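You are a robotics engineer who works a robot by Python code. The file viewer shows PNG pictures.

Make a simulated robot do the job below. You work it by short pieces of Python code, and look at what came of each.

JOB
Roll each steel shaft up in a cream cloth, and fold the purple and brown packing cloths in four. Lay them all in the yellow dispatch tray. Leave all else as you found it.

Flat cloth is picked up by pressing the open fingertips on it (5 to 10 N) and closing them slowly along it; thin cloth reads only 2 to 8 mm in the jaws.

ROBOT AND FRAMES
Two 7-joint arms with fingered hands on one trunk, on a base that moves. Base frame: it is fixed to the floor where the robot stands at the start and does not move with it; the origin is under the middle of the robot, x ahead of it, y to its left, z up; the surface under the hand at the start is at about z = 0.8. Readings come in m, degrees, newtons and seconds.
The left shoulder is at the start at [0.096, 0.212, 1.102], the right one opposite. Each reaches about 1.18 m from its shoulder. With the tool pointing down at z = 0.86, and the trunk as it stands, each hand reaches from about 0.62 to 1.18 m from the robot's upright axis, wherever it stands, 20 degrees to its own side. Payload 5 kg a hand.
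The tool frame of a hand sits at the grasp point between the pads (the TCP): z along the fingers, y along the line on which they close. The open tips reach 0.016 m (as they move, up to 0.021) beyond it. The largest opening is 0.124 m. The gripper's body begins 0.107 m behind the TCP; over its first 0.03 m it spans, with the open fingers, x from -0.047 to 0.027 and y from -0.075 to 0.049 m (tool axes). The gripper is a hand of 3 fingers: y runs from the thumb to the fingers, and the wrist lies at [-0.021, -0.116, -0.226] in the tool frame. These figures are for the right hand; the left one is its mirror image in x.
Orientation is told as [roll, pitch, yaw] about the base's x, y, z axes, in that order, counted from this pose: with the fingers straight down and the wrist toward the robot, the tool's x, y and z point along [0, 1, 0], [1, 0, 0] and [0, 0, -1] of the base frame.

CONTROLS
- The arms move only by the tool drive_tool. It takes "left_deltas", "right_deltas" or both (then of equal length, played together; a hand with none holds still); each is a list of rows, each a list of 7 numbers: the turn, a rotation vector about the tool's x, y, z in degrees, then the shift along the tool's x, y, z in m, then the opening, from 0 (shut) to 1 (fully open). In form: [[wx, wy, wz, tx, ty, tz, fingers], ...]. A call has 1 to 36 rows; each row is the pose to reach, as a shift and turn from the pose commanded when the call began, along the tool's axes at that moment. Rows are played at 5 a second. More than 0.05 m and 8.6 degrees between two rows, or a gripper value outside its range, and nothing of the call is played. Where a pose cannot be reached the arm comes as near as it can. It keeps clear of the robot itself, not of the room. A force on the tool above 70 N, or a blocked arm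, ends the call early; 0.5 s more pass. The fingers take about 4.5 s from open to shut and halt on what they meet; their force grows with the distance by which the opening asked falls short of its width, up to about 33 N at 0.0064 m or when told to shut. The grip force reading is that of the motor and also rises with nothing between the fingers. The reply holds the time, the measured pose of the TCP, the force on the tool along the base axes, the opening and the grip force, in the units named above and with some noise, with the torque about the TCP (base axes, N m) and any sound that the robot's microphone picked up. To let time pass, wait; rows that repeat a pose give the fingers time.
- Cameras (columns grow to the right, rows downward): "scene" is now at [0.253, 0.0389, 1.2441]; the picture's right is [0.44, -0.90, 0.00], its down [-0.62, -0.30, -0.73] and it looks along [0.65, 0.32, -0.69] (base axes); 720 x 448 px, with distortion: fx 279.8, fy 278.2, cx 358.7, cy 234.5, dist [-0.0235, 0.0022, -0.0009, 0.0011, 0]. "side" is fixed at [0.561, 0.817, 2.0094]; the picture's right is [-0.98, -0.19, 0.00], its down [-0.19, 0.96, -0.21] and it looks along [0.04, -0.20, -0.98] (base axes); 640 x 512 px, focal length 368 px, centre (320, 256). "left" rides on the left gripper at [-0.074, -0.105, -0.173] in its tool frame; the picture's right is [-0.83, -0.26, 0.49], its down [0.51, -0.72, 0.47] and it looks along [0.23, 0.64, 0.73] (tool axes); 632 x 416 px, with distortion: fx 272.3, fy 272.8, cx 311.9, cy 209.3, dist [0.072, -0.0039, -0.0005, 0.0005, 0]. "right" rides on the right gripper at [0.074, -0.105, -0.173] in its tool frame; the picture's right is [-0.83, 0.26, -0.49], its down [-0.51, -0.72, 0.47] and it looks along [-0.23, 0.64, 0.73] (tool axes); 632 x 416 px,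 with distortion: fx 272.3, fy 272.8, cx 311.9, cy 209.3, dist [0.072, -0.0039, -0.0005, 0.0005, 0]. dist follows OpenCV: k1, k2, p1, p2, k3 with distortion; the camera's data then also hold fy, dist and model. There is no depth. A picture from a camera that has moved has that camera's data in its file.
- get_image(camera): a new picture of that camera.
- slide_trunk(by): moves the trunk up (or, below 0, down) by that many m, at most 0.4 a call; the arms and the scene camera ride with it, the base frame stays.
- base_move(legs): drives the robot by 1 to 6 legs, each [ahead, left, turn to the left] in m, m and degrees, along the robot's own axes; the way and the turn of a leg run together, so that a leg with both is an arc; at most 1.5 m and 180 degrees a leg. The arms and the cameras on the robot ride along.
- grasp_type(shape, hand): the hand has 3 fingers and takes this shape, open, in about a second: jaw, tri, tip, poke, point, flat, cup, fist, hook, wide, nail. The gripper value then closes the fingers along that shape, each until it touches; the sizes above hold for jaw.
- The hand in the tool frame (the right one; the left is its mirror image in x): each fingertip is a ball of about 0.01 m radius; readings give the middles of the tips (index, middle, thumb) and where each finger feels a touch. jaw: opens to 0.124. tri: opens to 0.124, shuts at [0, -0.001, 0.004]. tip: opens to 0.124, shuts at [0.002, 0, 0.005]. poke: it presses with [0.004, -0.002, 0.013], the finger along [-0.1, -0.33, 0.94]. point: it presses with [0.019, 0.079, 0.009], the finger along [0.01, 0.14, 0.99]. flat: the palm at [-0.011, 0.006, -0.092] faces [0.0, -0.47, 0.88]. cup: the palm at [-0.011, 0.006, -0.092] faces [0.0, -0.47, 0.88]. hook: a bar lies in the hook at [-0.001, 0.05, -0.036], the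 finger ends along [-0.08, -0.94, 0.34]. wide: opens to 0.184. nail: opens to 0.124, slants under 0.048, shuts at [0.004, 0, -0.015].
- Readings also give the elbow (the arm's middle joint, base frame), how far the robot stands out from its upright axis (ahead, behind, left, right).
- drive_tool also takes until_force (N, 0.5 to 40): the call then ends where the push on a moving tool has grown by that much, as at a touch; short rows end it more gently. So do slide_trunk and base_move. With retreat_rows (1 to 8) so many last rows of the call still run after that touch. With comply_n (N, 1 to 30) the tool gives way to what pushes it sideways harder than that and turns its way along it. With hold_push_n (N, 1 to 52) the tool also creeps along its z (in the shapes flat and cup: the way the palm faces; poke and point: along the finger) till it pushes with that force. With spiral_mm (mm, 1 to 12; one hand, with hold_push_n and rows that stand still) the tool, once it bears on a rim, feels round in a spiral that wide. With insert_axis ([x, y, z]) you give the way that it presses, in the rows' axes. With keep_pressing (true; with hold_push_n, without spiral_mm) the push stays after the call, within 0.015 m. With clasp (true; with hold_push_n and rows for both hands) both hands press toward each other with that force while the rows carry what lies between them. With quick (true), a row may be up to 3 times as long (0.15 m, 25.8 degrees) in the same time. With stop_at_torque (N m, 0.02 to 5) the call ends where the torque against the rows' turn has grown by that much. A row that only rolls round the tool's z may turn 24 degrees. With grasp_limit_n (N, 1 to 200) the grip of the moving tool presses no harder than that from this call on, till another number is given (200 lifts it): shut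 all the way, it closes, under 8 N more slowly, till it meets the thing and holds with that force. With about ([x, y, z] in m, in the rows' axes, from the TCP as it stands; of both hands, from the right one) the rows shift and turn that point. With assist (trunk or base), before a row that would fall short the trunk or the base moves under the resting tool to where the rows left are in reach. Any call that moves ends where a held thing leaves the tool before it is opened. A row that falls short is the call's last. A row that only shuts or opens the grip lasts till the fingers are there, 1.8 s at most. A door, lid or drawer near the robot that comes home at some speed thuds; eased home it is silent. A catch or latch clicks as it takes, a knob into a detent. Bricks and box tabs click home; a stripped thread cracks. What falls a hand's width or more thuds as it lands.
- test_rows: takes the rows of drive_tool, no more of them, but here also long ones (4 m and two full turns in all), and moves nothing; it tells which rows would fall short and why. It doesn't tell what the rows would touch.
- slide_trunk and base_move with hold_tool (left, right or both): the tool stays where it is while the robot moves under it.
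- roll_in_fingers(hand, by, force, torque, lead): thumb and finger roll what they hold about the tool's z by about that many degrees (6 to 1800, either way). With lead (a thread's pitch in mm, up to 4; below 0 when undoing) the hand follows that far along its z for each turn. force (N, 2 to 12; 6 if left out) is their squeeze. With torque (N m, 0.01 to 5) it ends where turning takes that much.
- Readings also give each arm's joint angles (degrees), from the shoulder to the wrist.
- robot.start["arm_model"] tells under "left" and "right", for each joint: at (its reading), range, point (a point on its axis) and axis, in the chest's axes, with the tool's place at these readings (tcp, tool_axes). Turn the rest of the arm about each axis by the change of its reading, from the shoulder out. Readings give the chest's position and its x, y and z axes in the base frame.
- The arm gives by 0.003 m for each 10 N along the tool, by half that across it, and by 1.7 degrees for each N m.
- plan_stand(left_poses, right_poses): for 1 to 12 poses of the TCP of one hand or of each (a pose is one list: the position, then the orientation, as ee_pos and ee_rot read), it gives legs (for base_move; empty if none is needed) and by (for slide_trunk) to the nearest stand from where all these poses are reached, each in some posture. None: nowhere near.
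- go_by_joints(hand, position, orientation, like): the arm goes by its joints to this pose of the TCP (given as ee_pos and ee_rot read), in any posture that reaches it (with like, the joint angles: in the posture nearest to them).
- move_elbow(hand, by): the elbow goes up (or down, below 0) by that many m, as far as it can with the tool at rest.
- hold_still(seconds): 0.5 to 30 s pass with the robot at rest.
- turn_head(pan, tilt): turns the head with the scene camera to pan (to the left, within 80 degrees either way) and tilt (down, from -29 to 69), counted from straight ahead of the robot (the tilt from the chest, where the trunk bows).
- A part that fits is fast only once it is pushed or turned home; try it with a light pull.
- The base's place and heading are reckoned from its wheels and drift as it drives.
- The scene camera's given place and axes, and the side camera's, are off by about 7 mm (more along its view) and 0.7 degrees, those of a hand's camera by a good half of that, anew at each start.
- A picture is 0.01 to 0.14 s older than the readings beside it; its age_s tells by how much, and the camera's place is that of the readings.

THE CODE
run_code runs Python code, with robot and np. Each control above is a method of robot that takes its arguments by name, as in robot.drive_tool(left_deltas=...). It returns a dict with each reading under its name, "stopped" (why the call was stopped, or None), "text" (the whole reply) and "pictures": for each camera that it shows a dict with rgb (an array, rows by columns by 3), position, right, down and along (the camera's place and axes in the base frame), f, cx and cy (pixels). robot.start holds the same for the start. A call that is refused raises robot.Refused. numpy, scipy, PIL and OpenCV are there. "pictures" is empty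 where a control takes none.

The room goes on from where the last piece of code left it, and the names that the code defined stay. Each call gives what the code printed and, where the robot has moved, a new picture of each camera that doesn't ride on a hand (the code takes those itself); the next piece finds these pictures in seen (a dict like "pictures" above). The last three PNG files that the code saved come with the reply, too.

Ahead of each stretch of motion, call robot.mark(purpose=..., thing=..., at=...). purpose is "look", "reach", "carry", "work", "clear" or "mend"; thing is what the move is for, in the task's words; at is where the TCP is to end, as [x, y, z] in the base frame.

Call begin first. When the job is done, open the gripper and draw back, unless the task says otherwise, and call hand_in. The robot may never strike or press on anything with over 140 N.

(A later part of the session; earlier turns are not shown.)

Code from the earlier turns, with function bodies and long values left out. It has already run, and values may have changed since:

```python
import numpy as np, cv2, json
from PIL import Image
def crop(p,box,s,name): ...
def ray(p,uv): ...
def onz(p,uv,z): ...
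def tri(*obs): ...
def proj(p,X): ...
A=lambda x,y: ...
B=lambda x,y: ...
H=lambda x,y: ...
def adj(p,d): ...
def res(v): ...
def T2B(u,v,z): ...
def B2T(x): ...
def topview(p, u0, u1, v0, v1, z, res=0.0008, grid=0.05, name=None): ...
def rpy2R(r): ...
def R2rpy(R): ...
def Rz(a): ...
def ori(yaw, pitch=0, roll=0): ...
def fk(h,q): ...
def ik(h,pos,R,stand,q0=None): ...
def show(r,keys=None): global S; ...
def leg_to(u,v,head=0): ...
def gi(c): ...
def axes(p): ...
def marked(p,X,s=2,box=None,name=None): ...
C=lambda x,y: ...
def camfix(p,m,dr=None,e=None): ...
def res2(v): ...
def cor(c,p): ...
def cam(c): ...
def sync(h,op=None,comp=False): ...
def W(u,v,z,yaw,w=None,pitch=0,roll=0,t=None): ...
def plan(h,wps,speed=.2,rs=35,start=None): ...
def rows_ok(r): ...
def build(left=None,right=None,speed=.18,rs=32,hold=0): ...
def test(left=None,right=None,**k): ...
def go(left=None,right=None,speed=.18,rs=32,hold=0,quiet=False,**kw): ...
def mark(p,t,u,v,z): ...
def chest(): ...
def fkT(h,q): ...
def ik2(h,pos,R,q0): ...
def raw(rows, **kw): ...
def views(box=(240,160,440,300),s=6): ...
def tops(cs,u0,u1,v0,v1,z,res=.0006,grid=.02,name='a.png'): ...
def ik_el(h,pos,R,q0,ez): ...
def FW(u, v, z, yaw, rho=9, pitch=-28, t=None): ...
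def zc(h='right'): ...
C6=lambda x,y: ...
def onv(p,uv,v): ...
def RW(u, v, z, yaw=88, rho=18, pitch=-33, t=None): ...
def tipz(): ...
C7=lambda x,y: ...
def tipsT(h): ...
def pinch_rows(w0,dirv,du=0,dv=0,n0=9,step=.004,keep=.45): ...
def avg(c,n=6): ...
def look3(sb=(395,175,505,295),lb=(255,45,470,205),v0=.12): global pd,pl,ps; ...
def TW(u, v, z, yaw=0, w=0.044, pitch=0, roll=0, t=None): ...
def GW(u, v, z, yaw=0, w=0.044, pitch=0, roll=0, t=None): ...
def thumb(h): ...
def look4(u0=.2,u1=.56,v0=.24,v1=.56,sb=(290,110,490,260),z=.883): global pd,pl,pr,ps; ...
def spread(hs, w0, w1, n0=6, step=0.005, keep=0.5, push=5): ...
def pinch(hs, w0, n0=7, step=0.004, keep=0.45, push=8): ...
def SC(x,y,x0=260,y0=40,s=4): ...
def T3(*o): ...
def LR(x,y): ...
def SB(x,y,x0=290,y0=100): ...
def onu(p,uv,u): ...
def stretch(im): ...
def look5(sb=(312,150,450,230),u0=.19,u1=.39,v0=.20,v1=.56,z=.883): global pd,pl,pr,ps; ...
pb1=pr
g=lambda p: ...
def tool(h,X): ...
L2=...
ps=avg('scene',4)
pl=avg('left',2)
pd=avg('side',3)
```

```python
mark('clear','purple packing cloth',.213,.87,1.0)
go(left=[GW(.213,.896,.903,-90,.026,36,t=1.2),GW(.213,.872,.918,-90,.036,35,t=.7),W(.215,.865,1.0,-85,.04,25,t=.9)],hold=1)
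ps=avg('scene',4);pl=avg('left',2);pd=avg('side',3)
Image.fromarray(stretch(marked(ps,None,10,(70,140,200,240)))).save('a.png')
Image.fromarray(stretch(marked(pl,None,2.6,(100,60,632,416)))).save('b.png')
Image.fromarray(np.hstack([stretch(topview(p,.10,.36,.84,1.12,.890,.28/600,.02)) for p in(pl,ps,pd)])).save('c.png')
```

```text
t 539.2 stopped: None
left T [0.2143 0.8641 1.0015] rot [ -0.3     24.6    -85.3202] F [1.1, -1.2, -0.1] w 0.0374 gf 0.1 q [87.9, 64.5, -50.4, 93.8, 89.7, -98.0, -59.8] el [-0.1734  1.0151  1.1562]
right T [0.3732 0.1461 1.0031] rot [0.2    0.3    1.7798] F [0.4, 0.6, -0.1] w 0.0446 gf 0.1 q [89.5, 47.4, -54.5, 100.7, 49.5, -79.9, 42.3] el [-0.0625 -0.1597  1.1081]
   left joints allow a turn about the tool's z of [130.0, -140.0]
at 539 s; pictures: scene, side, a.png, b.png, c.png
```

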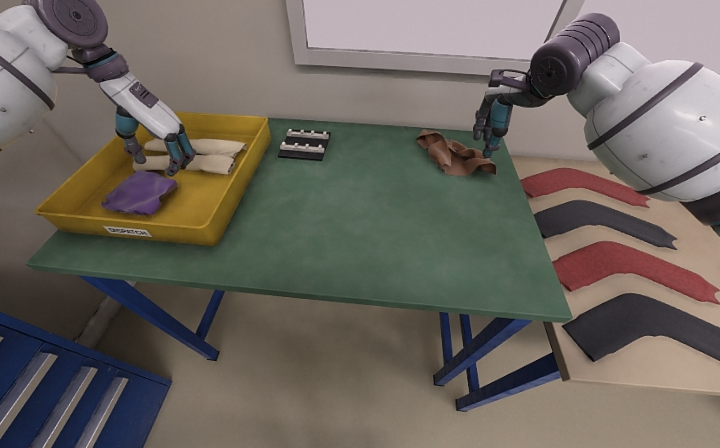

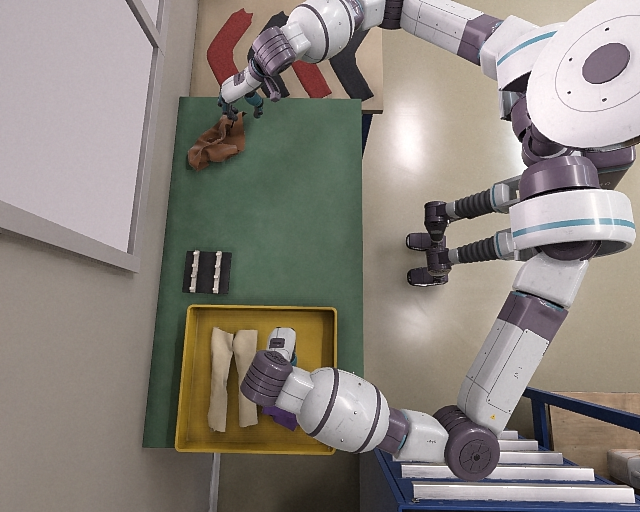

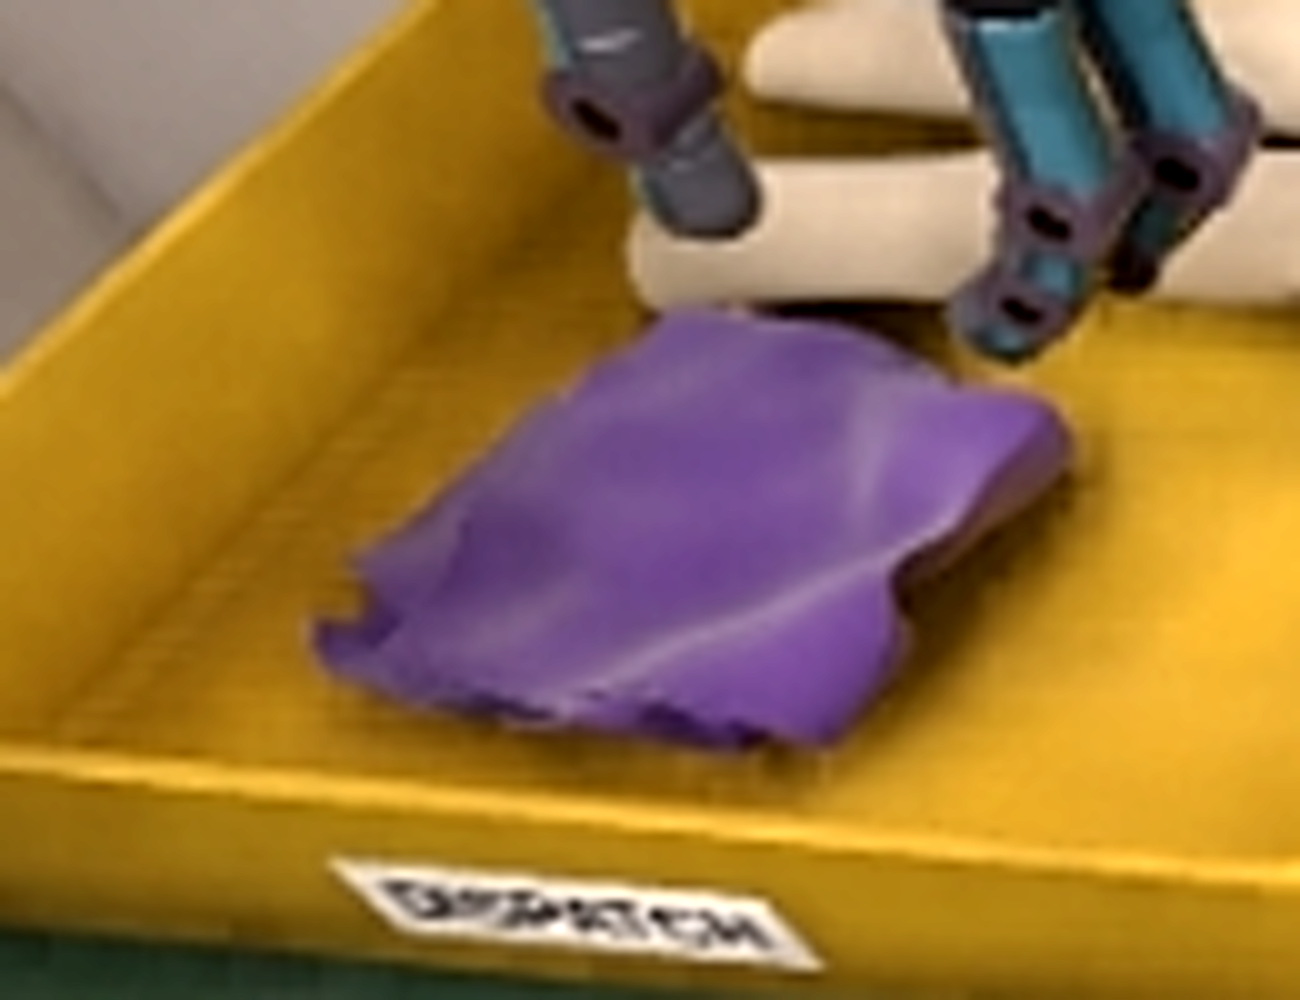

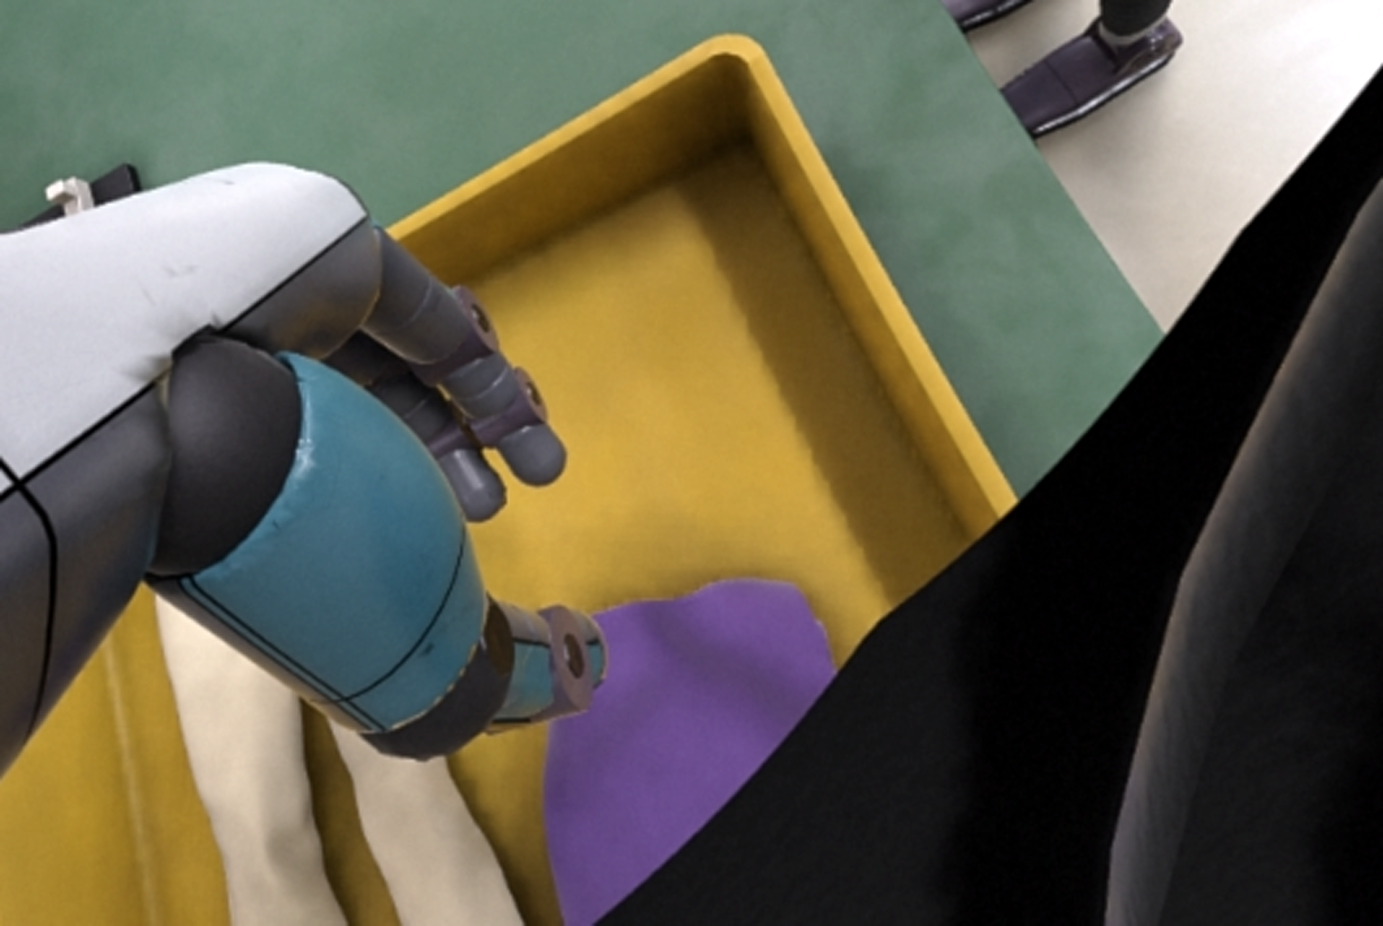

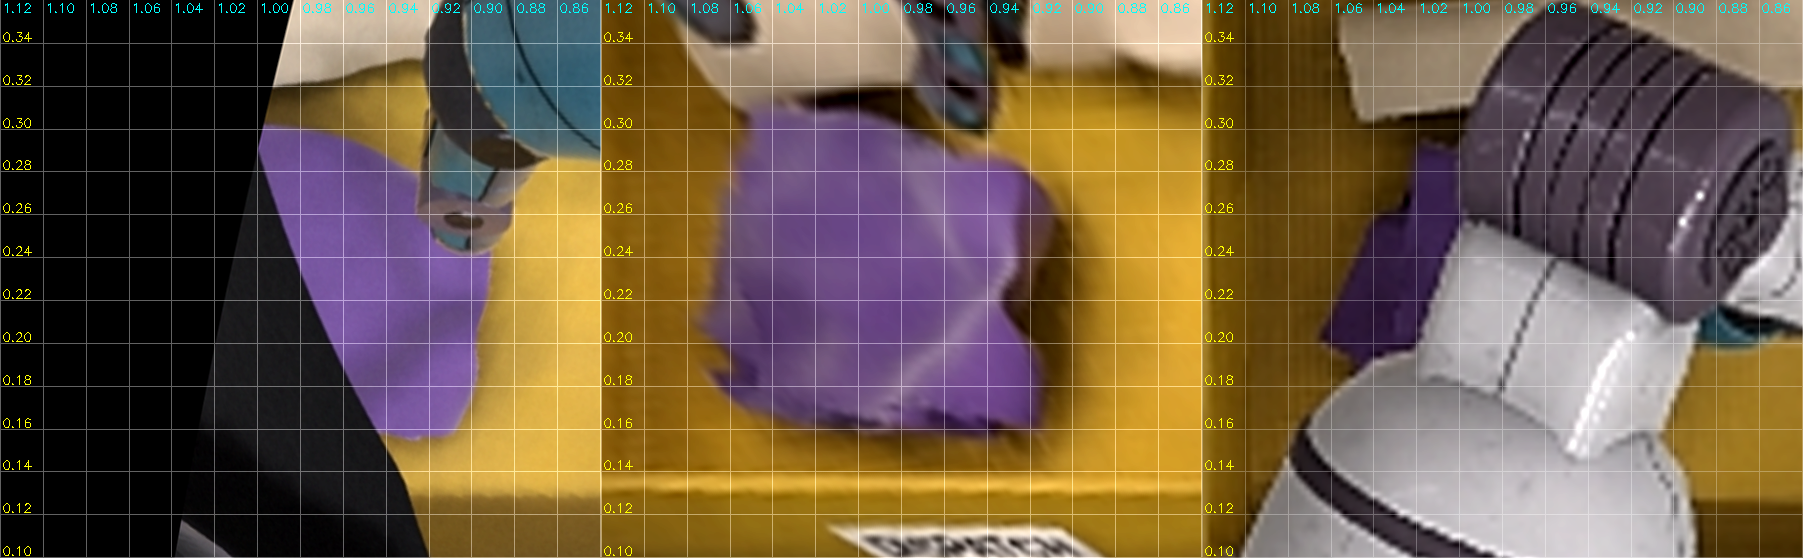

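```python
pr=avg('right',8);ps=avg('scene',8);pd=avg('side',8)
def gam(p,s,box,g=.75,k=1.25): return (np.clip((marked(p,None,s,box).astype(float)/255)**g*k,0,1)*255).astype(np.uint8)
Image.fromarray(gam(pr,8,(215,115,365,305))).save('a.png')
Image.fromarray(gam(ps,16,(408,118,505,185))).save('b.png')
Image.fromarray(gam(pd,16,(180,100,256,180))).save('c.png')
```

```text
at 539 s; pictures: a.png, b.png, c.png
```

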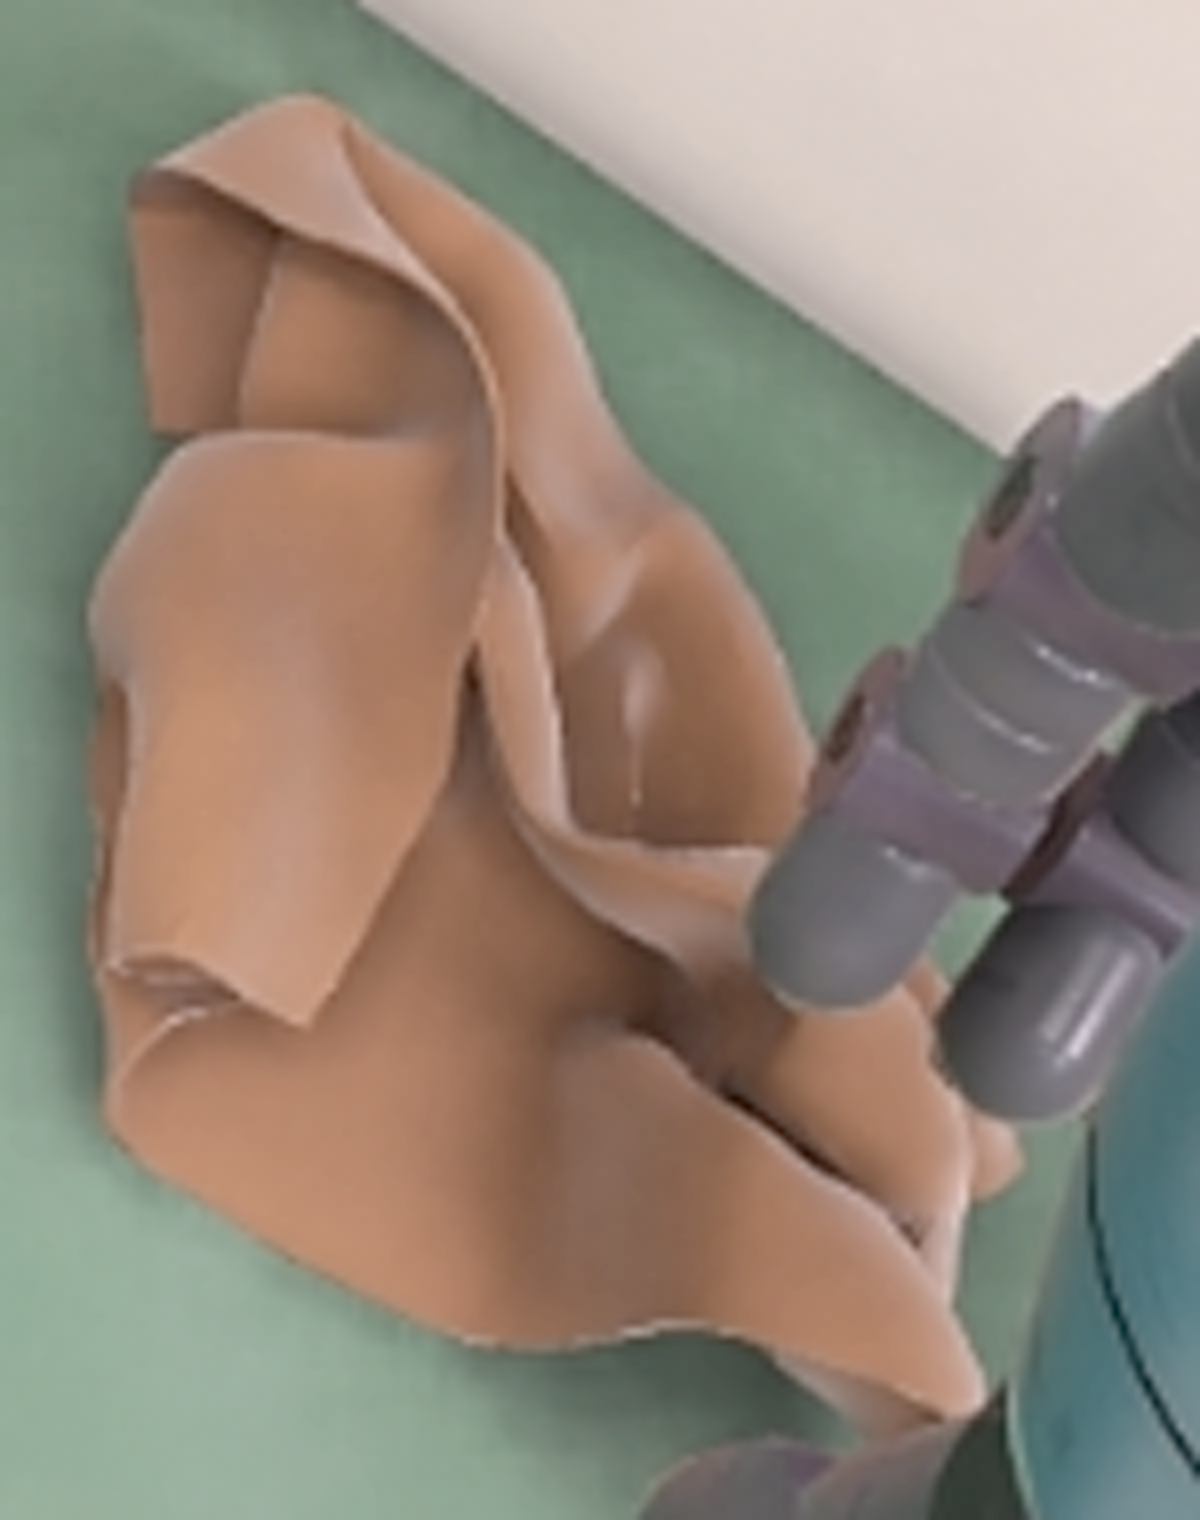

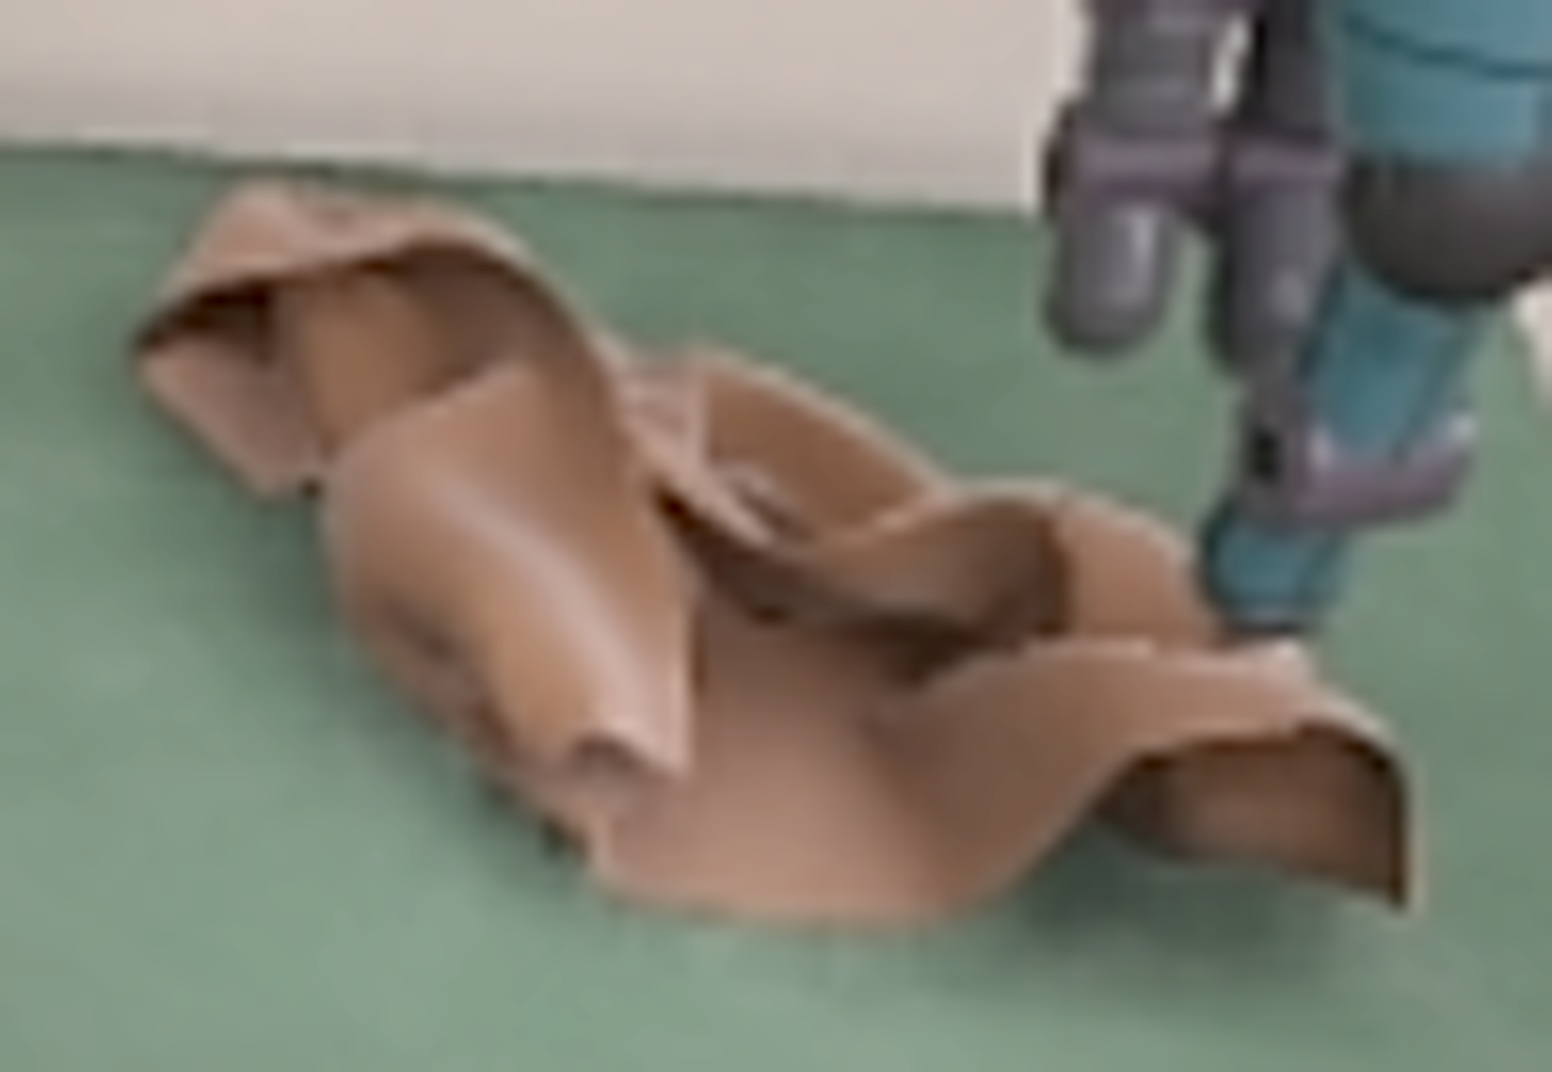

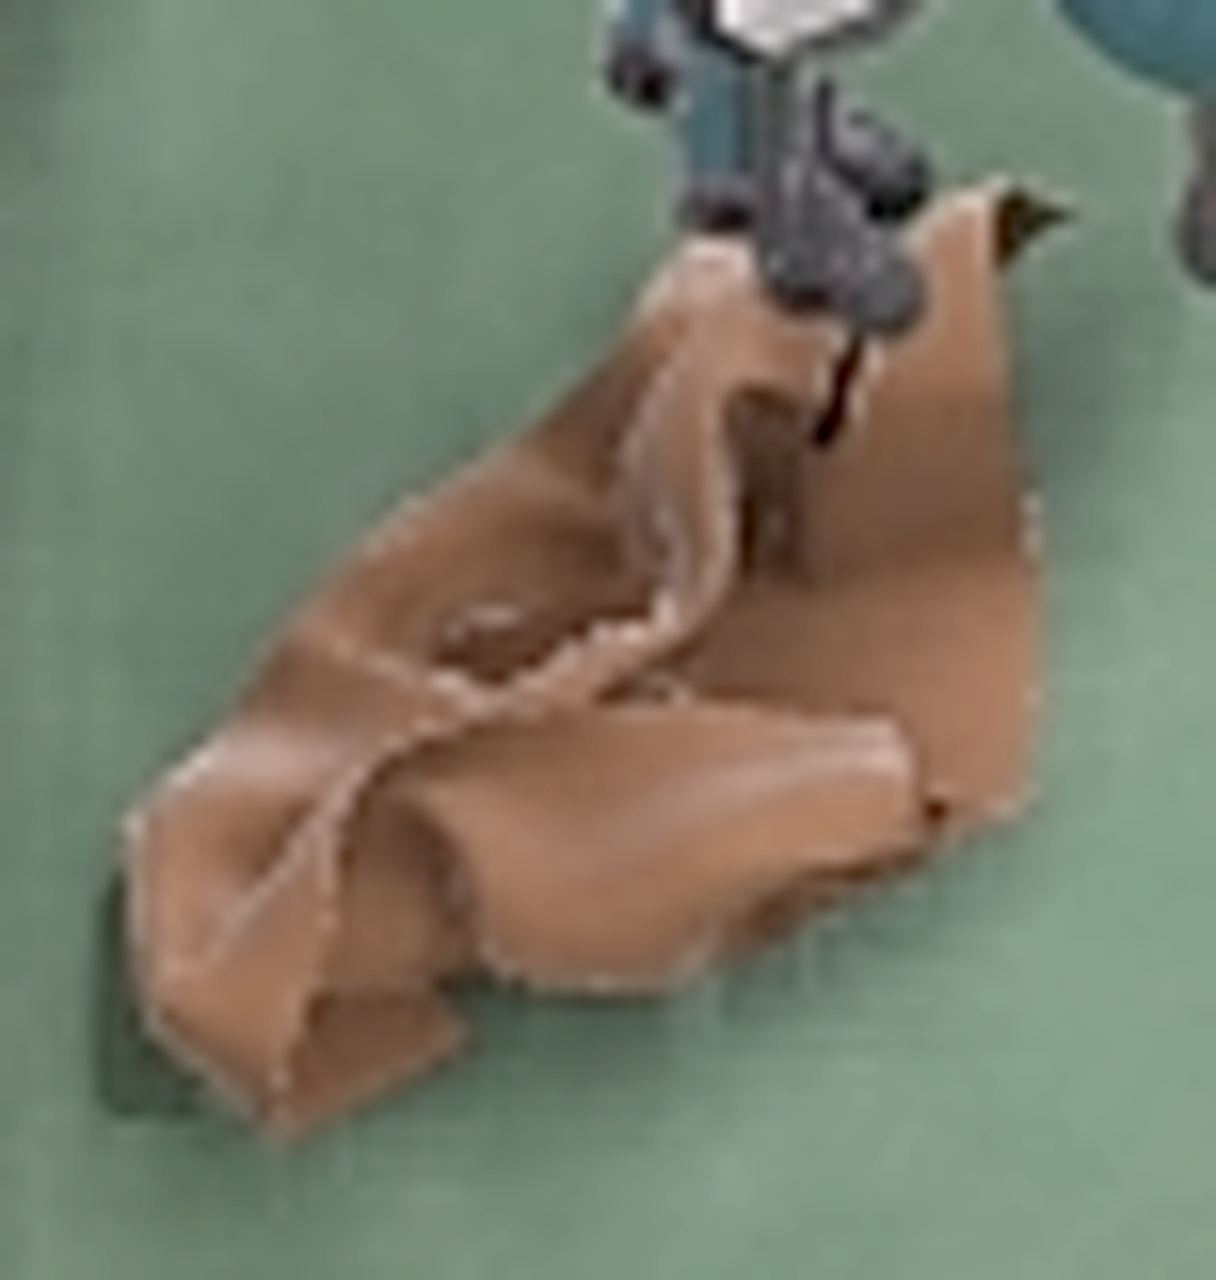

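```python
rr=lambda x,y:(pr,(215+x/8,115+y/8));ss=lambda x,y:(ps,(408+x/16,118+y/16));dd=lambda x,y:(pd,(180+x/16,100+y/16))
for nm,o in dict(C1=[rr(310,1027),ss(685,778),dd(905,722)],top=[rr(175,958),ss(600,740),dd(912,790)],left=[rr(108,968),ss(560,765),dd(915,835)],C2=[rr(153,432),ss(272,492),dd(468,1025)],
   C4=[ss(1405,905),dd(1070,213)],archR=[rr(985,1395),ss(1390,740),dd(995,185)],archT=[rr(700,1325),ss(1130,760),dd(1005,400)],ridge=[rr(630,1035),ss(1020,655),dd(810,470)],
   e1=[rr(450,770),ss(692,590),dd(690,700)],fold1=[rr(110,1105),ss(600,880),dd(1025,810)]).items():
    print(nm,end=' ');T3(*o)
print(B2T(onz(ps,ss(1405,905)[1],.881)),B2T(onz(pd,dd(1070,213)[1],.881)),B2T(onz(ps,ss(1170,850)[1],.881)),B2T(onz(ps,ss(1090,800)[1],.881)))
Image.fromarray(np.hstack([stretch(topview(p,.35,.60,.03,.31,.905,.28/700,.02)) for p in(pr,pd)])).save('c.png')
```

```text
C1 [0.4185 0.1863 0.8924] [0.003  0.0014 0.0023]
top [0.4127 0.2065 0.9027] [0.0016 0.0008 0.002 ]
left [0.4118 0.2129 0.8965] [0.0002 0.0019 0.0018]
C2 [0.5044 0.2532 0.8855] [0.0009 0.0006 0.0006]
C4 [0.3869 0.0735 0.9005] [0.0004 0.0004]
archR [0.4001 0.0834 0.9262] [0.005  0.0019 0.0034]
archT [0.3955 0.1249 0.9187] [0.0027 0.0012 0.0039]
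ridge [0.4346 0.1398 0.9111] [0.0052 0.0062 0.001 ]
e1 [0.461  0.186  0.9023] [0.004  0.002  0.0032]
fold1 [0.3942 0.2035 0.8884] [0.0037 0.0007 0.0031]
[0.4122 0.0602 0.881 ] [0.3914 0.0612 0.881 ] [0.4226 0.0992 0.881 ] [0.4351 0.1111 0.881 ]
at 539 s; pictures: c.png
```

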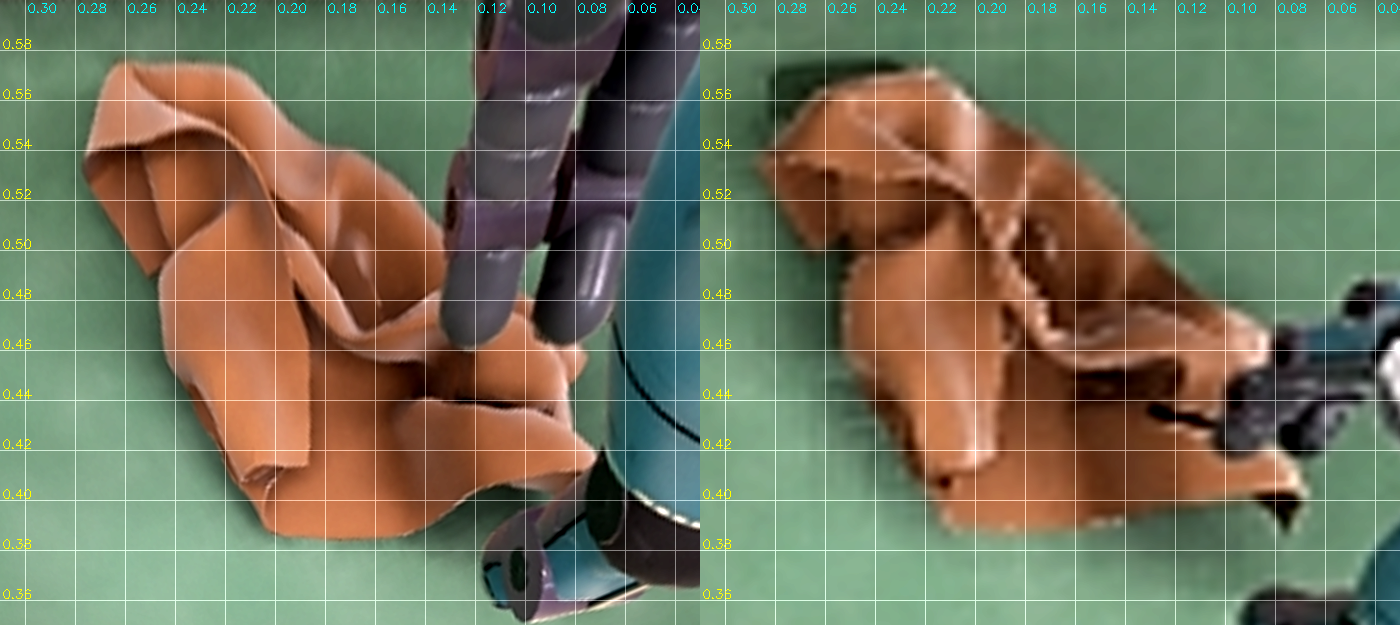

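```python
mark('reach','brown packing cloth',.397,.081,.909)
L_=[W(.26,.70,1.03,-82,.04,20,t=1.1),W(.39,.38,1.02,-82,.04,15,t=1.8),W(.435,.26,.99,-85,.04,15,t=1.1)]
R_=[W(.39,.095,.985,-20,.038,0,t=2.2),W(.396,.080,.945,-30,.036,0,t=1.8)]
test(left=L_+[W(.445,.2,.905,-90,.04,25)],right=R_+[W(.396,.080,.909,-30,.036,0)])
go(left=L_,right=R_,hold=1)
pr=avg('right',4);pl=avg('left',4);ps=avg('scene',4);pd=avg('side',6)
Image.fromarray(gam(pr,6,(215,115,400,345))).save('a.png')
Image.fromarray(gam(pl,4,(240,60,560,360))).save('b.png')
Image.fromarray(stretch(topview(pd,.08,.40,.72,1.14,.89,.42/1000,.02))).save('c.png')
```

```text
23 rows: left hand would fall short: row 23 (row 23: the arm is stretched; short by 0.027 m and 3.0 degrees; the last pose is in reach with the trunk moved by -0.1 m; with assist the robot looks for a place from which the rows are in reach)
left fingertips at the last pose, as now bent (base frame): [[0.969, 0.251, 0.891], [0.992, 0.256, 0.891], [0.968, 0.306, 0.917]]
right fingertips at the last pose, as now bent (base frame): [[0.984, 0.152, 0.904], [0.977, 0.128, 0.904], [0.918, 0.164, 0.905]]
t 544.0 stopped: None
left T [0.4328 0.2595 0.9926] rot [ -0.6     14.7    -85.2202] F [1.0, -0.7, -0.4] w 0.0376 gf 0.1 q [105.7, -0.8, -61.2, 43.2, 77.5, -85.9, -45.9] el [0.0884 0.5601 1.1742]
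right T [0.398  0.0809 0.9453] rot [  0.       0.4    -28.2202] F [0.2, 0.6, 0.1] w 0.0362 gf 0.1 q [86.5, 45.3, -55.9, 95.0, 35.9, -88.7, 66.2] el [-0.0597 -0.1457  1.086 ]
   left joints allow a turn about the tool's z of [20.0, -70.0]
   right joints allow a turn about the tool's z of [120.0, -210.0]
at 544 s; pictures: scene, side, a.png, b.png, c.png
```

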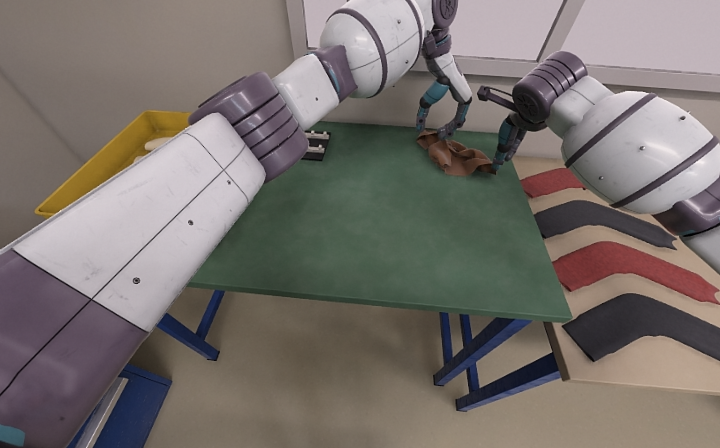

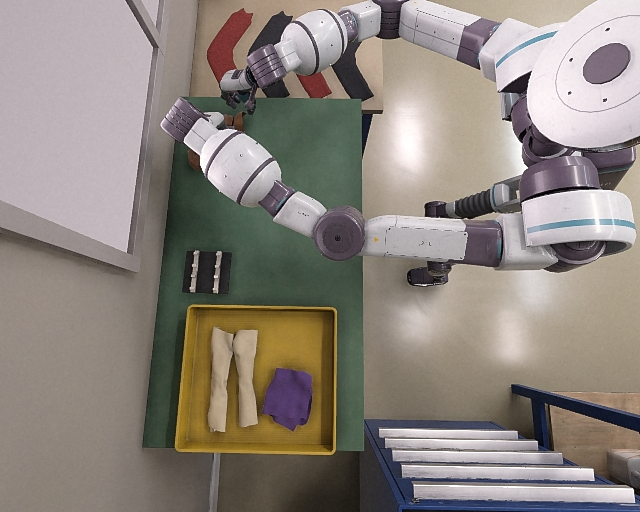

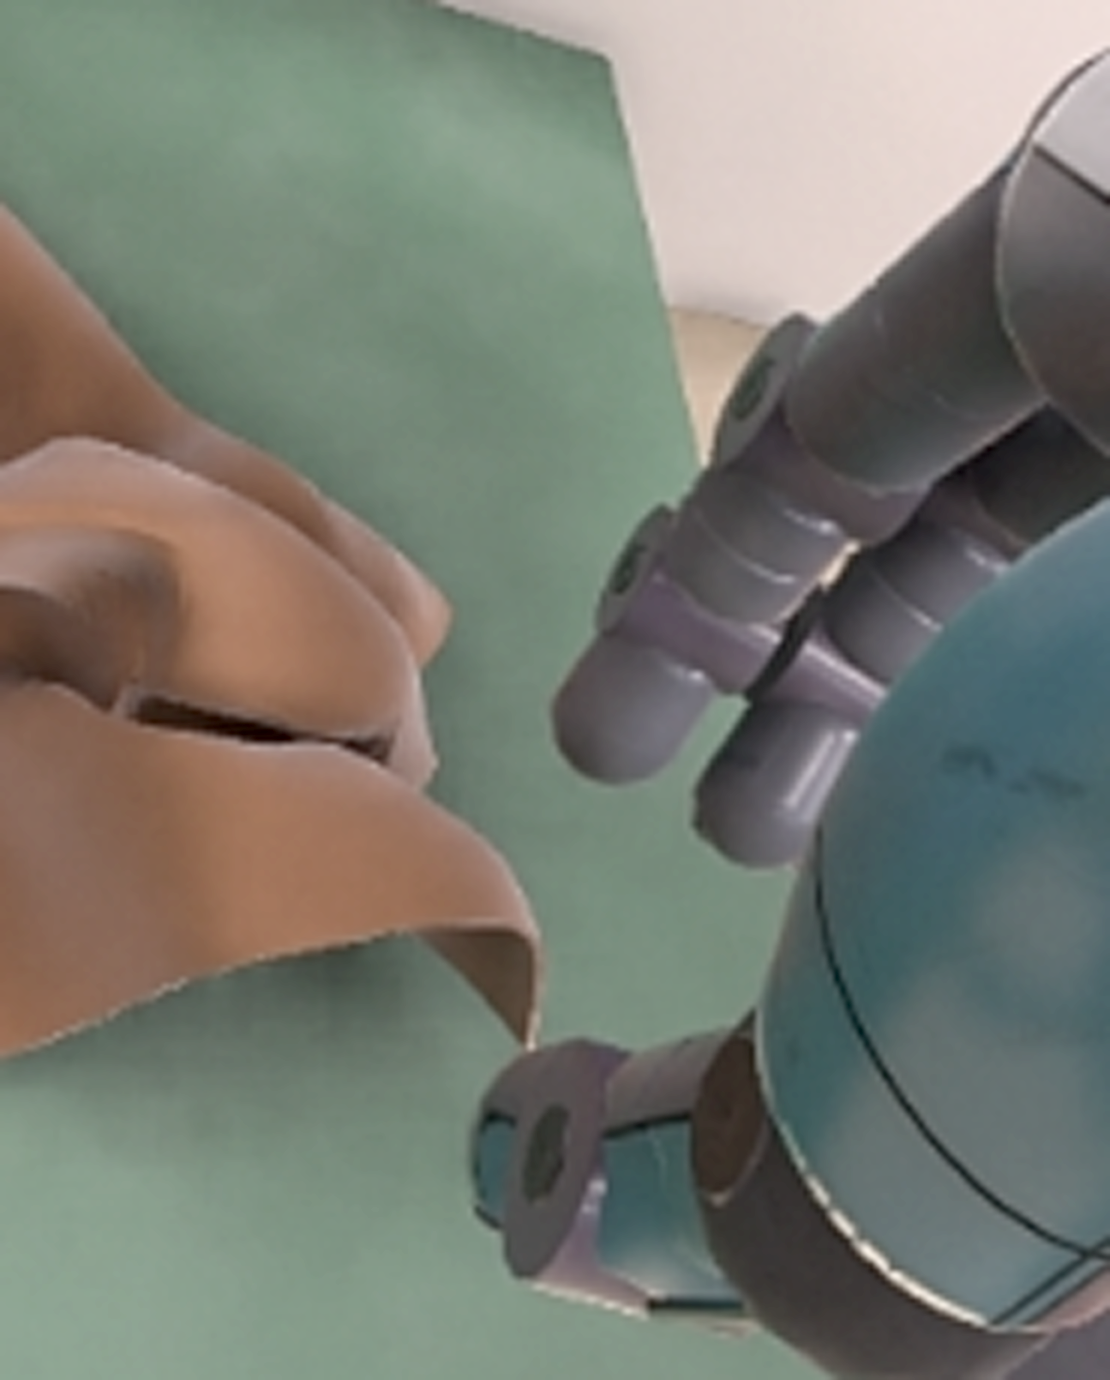

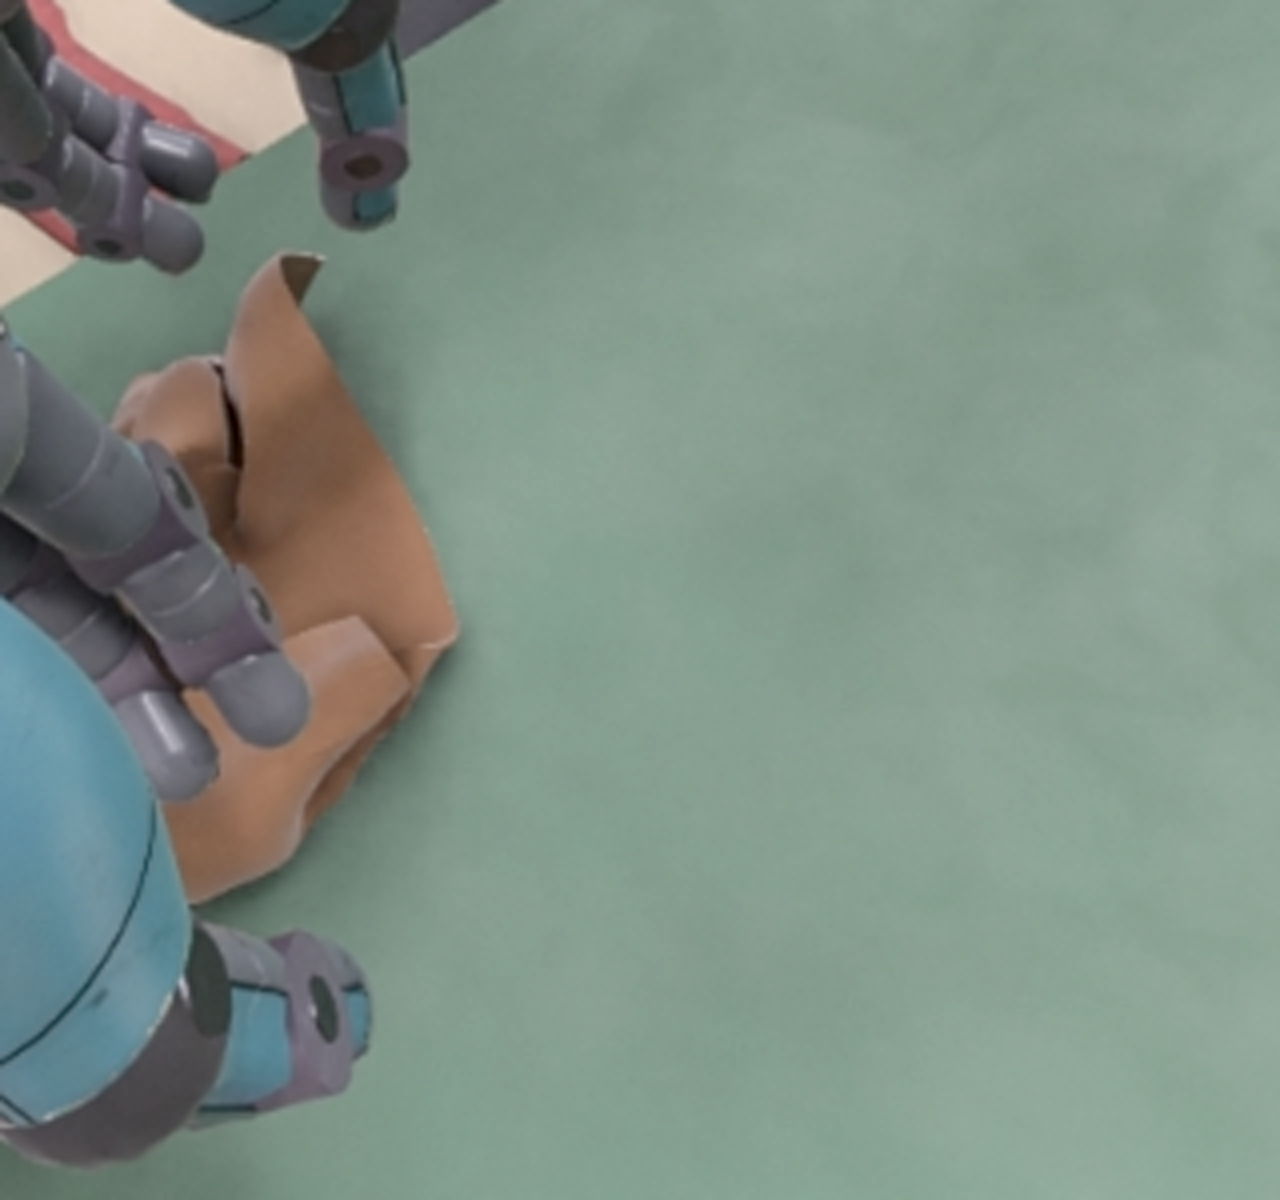

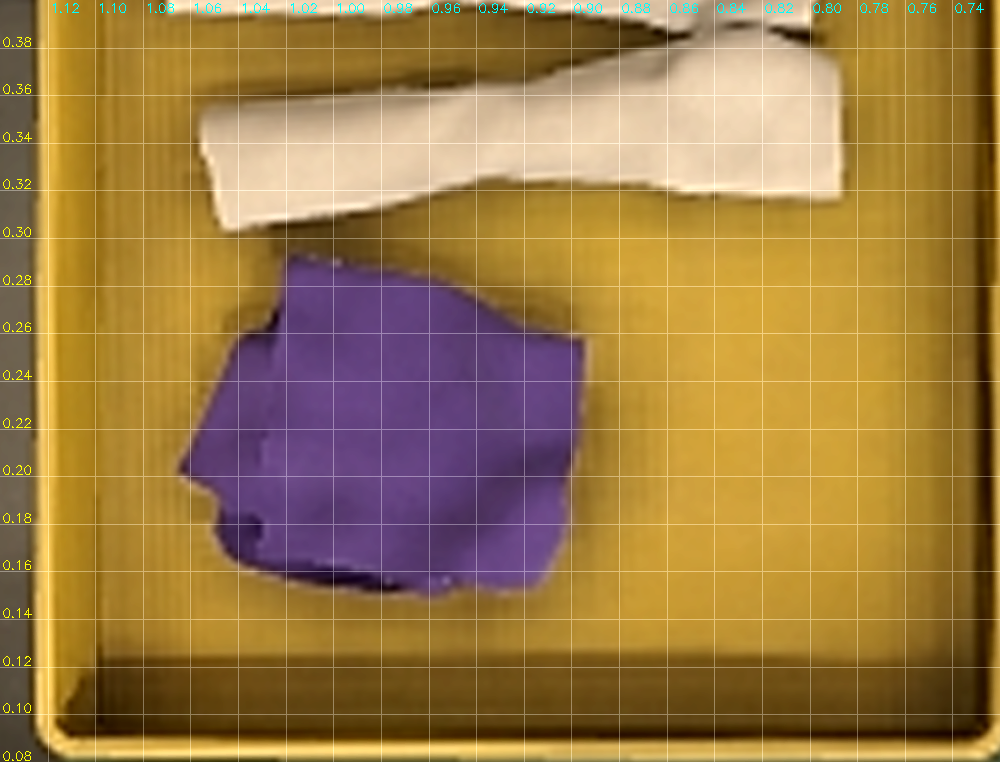

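```python
def zz(p,s,o): return lambda x,y:(p,(o[0]+(x+.5)/s-.5,o[1]+(y+.5)/s-.5))
rr=zz(pr,6,(215,115));ll=zz(pl,4,(240,60));r1=zz(pb1,8,(215,115))
T3(rr(530,1052),ll(325,258));T3(rr(527,932),ll(281,258));T3(rr(527,932),r1(965,1412));
T3(r1(310,1027),ll(360,615));T3(r1(110,968),ll(410,688));T3(r1(110,1105),ll(457,635));T3(r1(90,610),ll(298,850))
print(tipsT('right'))
Image.fromarray(gam(pl,10,(280,190,370,300))).save('b.png')
```

```text
[0.3849 0.0823 0.9198] [0.0009 0.0009]
[0.394  0.0936 0.9428] [0.0007 0.0007]
[0.3937 0.0935 0.9419] [0. 0.]
[0.4198 0.1848 0.8971] [0.001 0.001]
[0.4134 0.212  0.8965] [0.0017 0.0017]
[0.3958 0.2028 0.896 ] [0.0011 0.0011]
[0.4594 0.2422 0.9003] [0.0013 0.0013]
[[0.4276 0.0752 0.9404]
 [0.4152 0.0538 0.9402]
 [0.3722 0.0955 0.9417]]
at 544 s; pictures: b.png
```

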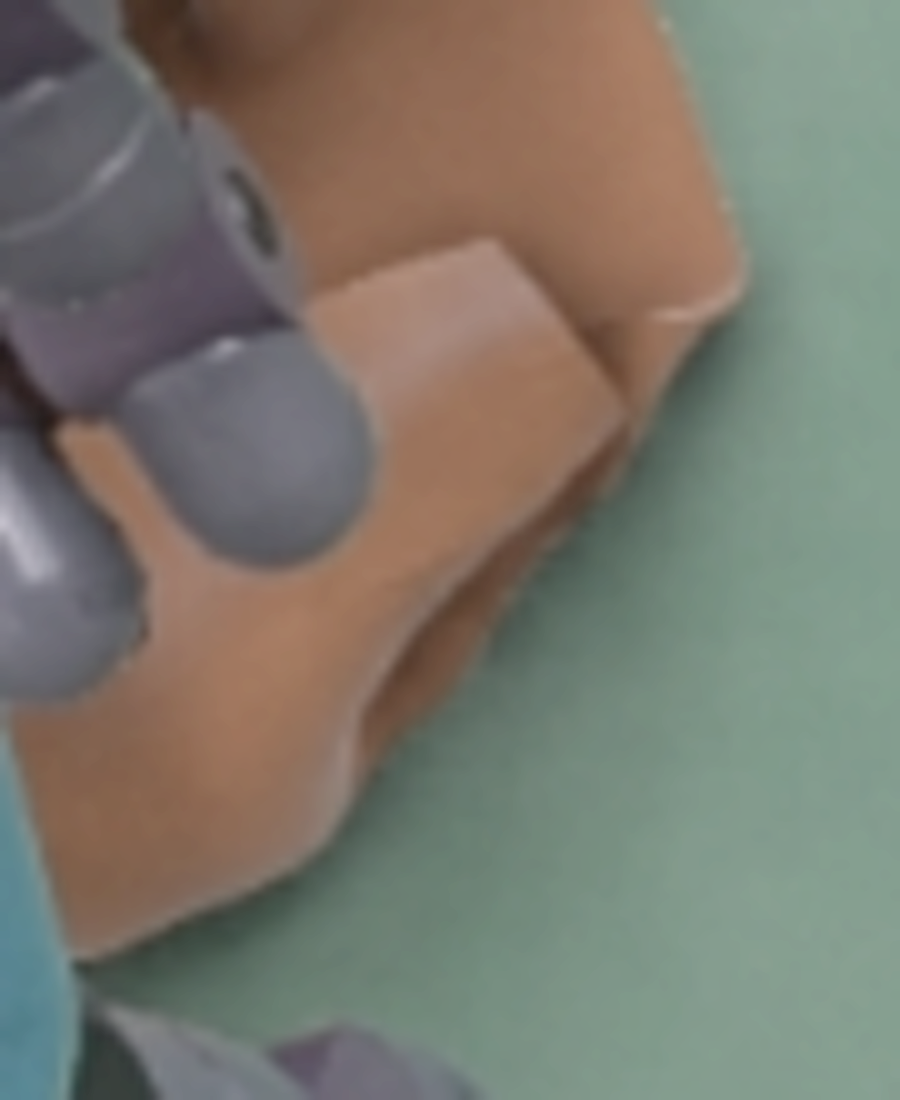

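```python
ss=zz(ps,16,(408,118));dd=zz(pd,16,(180,100))
a=T3(rr(530,1052),ll(325,258),ss(1405,905),dd(1070,213))
b=T3(rr(527,932),ll(281,258),r1(965,1412),ss(1390,740),dd(995,195))
X=np.array([T2B(*a),T2B(*b)]+[T2B(*t) for t in tipsT('right')])
Image.fromarray(np.hstack([marked(ps,X,12,(465,125,525,190)),marked(pd,X,12,(215,80,275,145))])).save('a.png')
Image.fromarray(np.hstack([marked(pr,X,6,(250,200,370,340)),marked(pl,X,6,(260,60,380,200))])).save('b.png')
```

```text
[0.3873 0.0736 0.9044] [0.0005 0.0037 0.0023 0.0012]
[0.3973 0.0864 0.9305] [0.0004 0.0033 0.0028 0.0021 0.0014]
at 544 s; pictures: a.png, b.png
```

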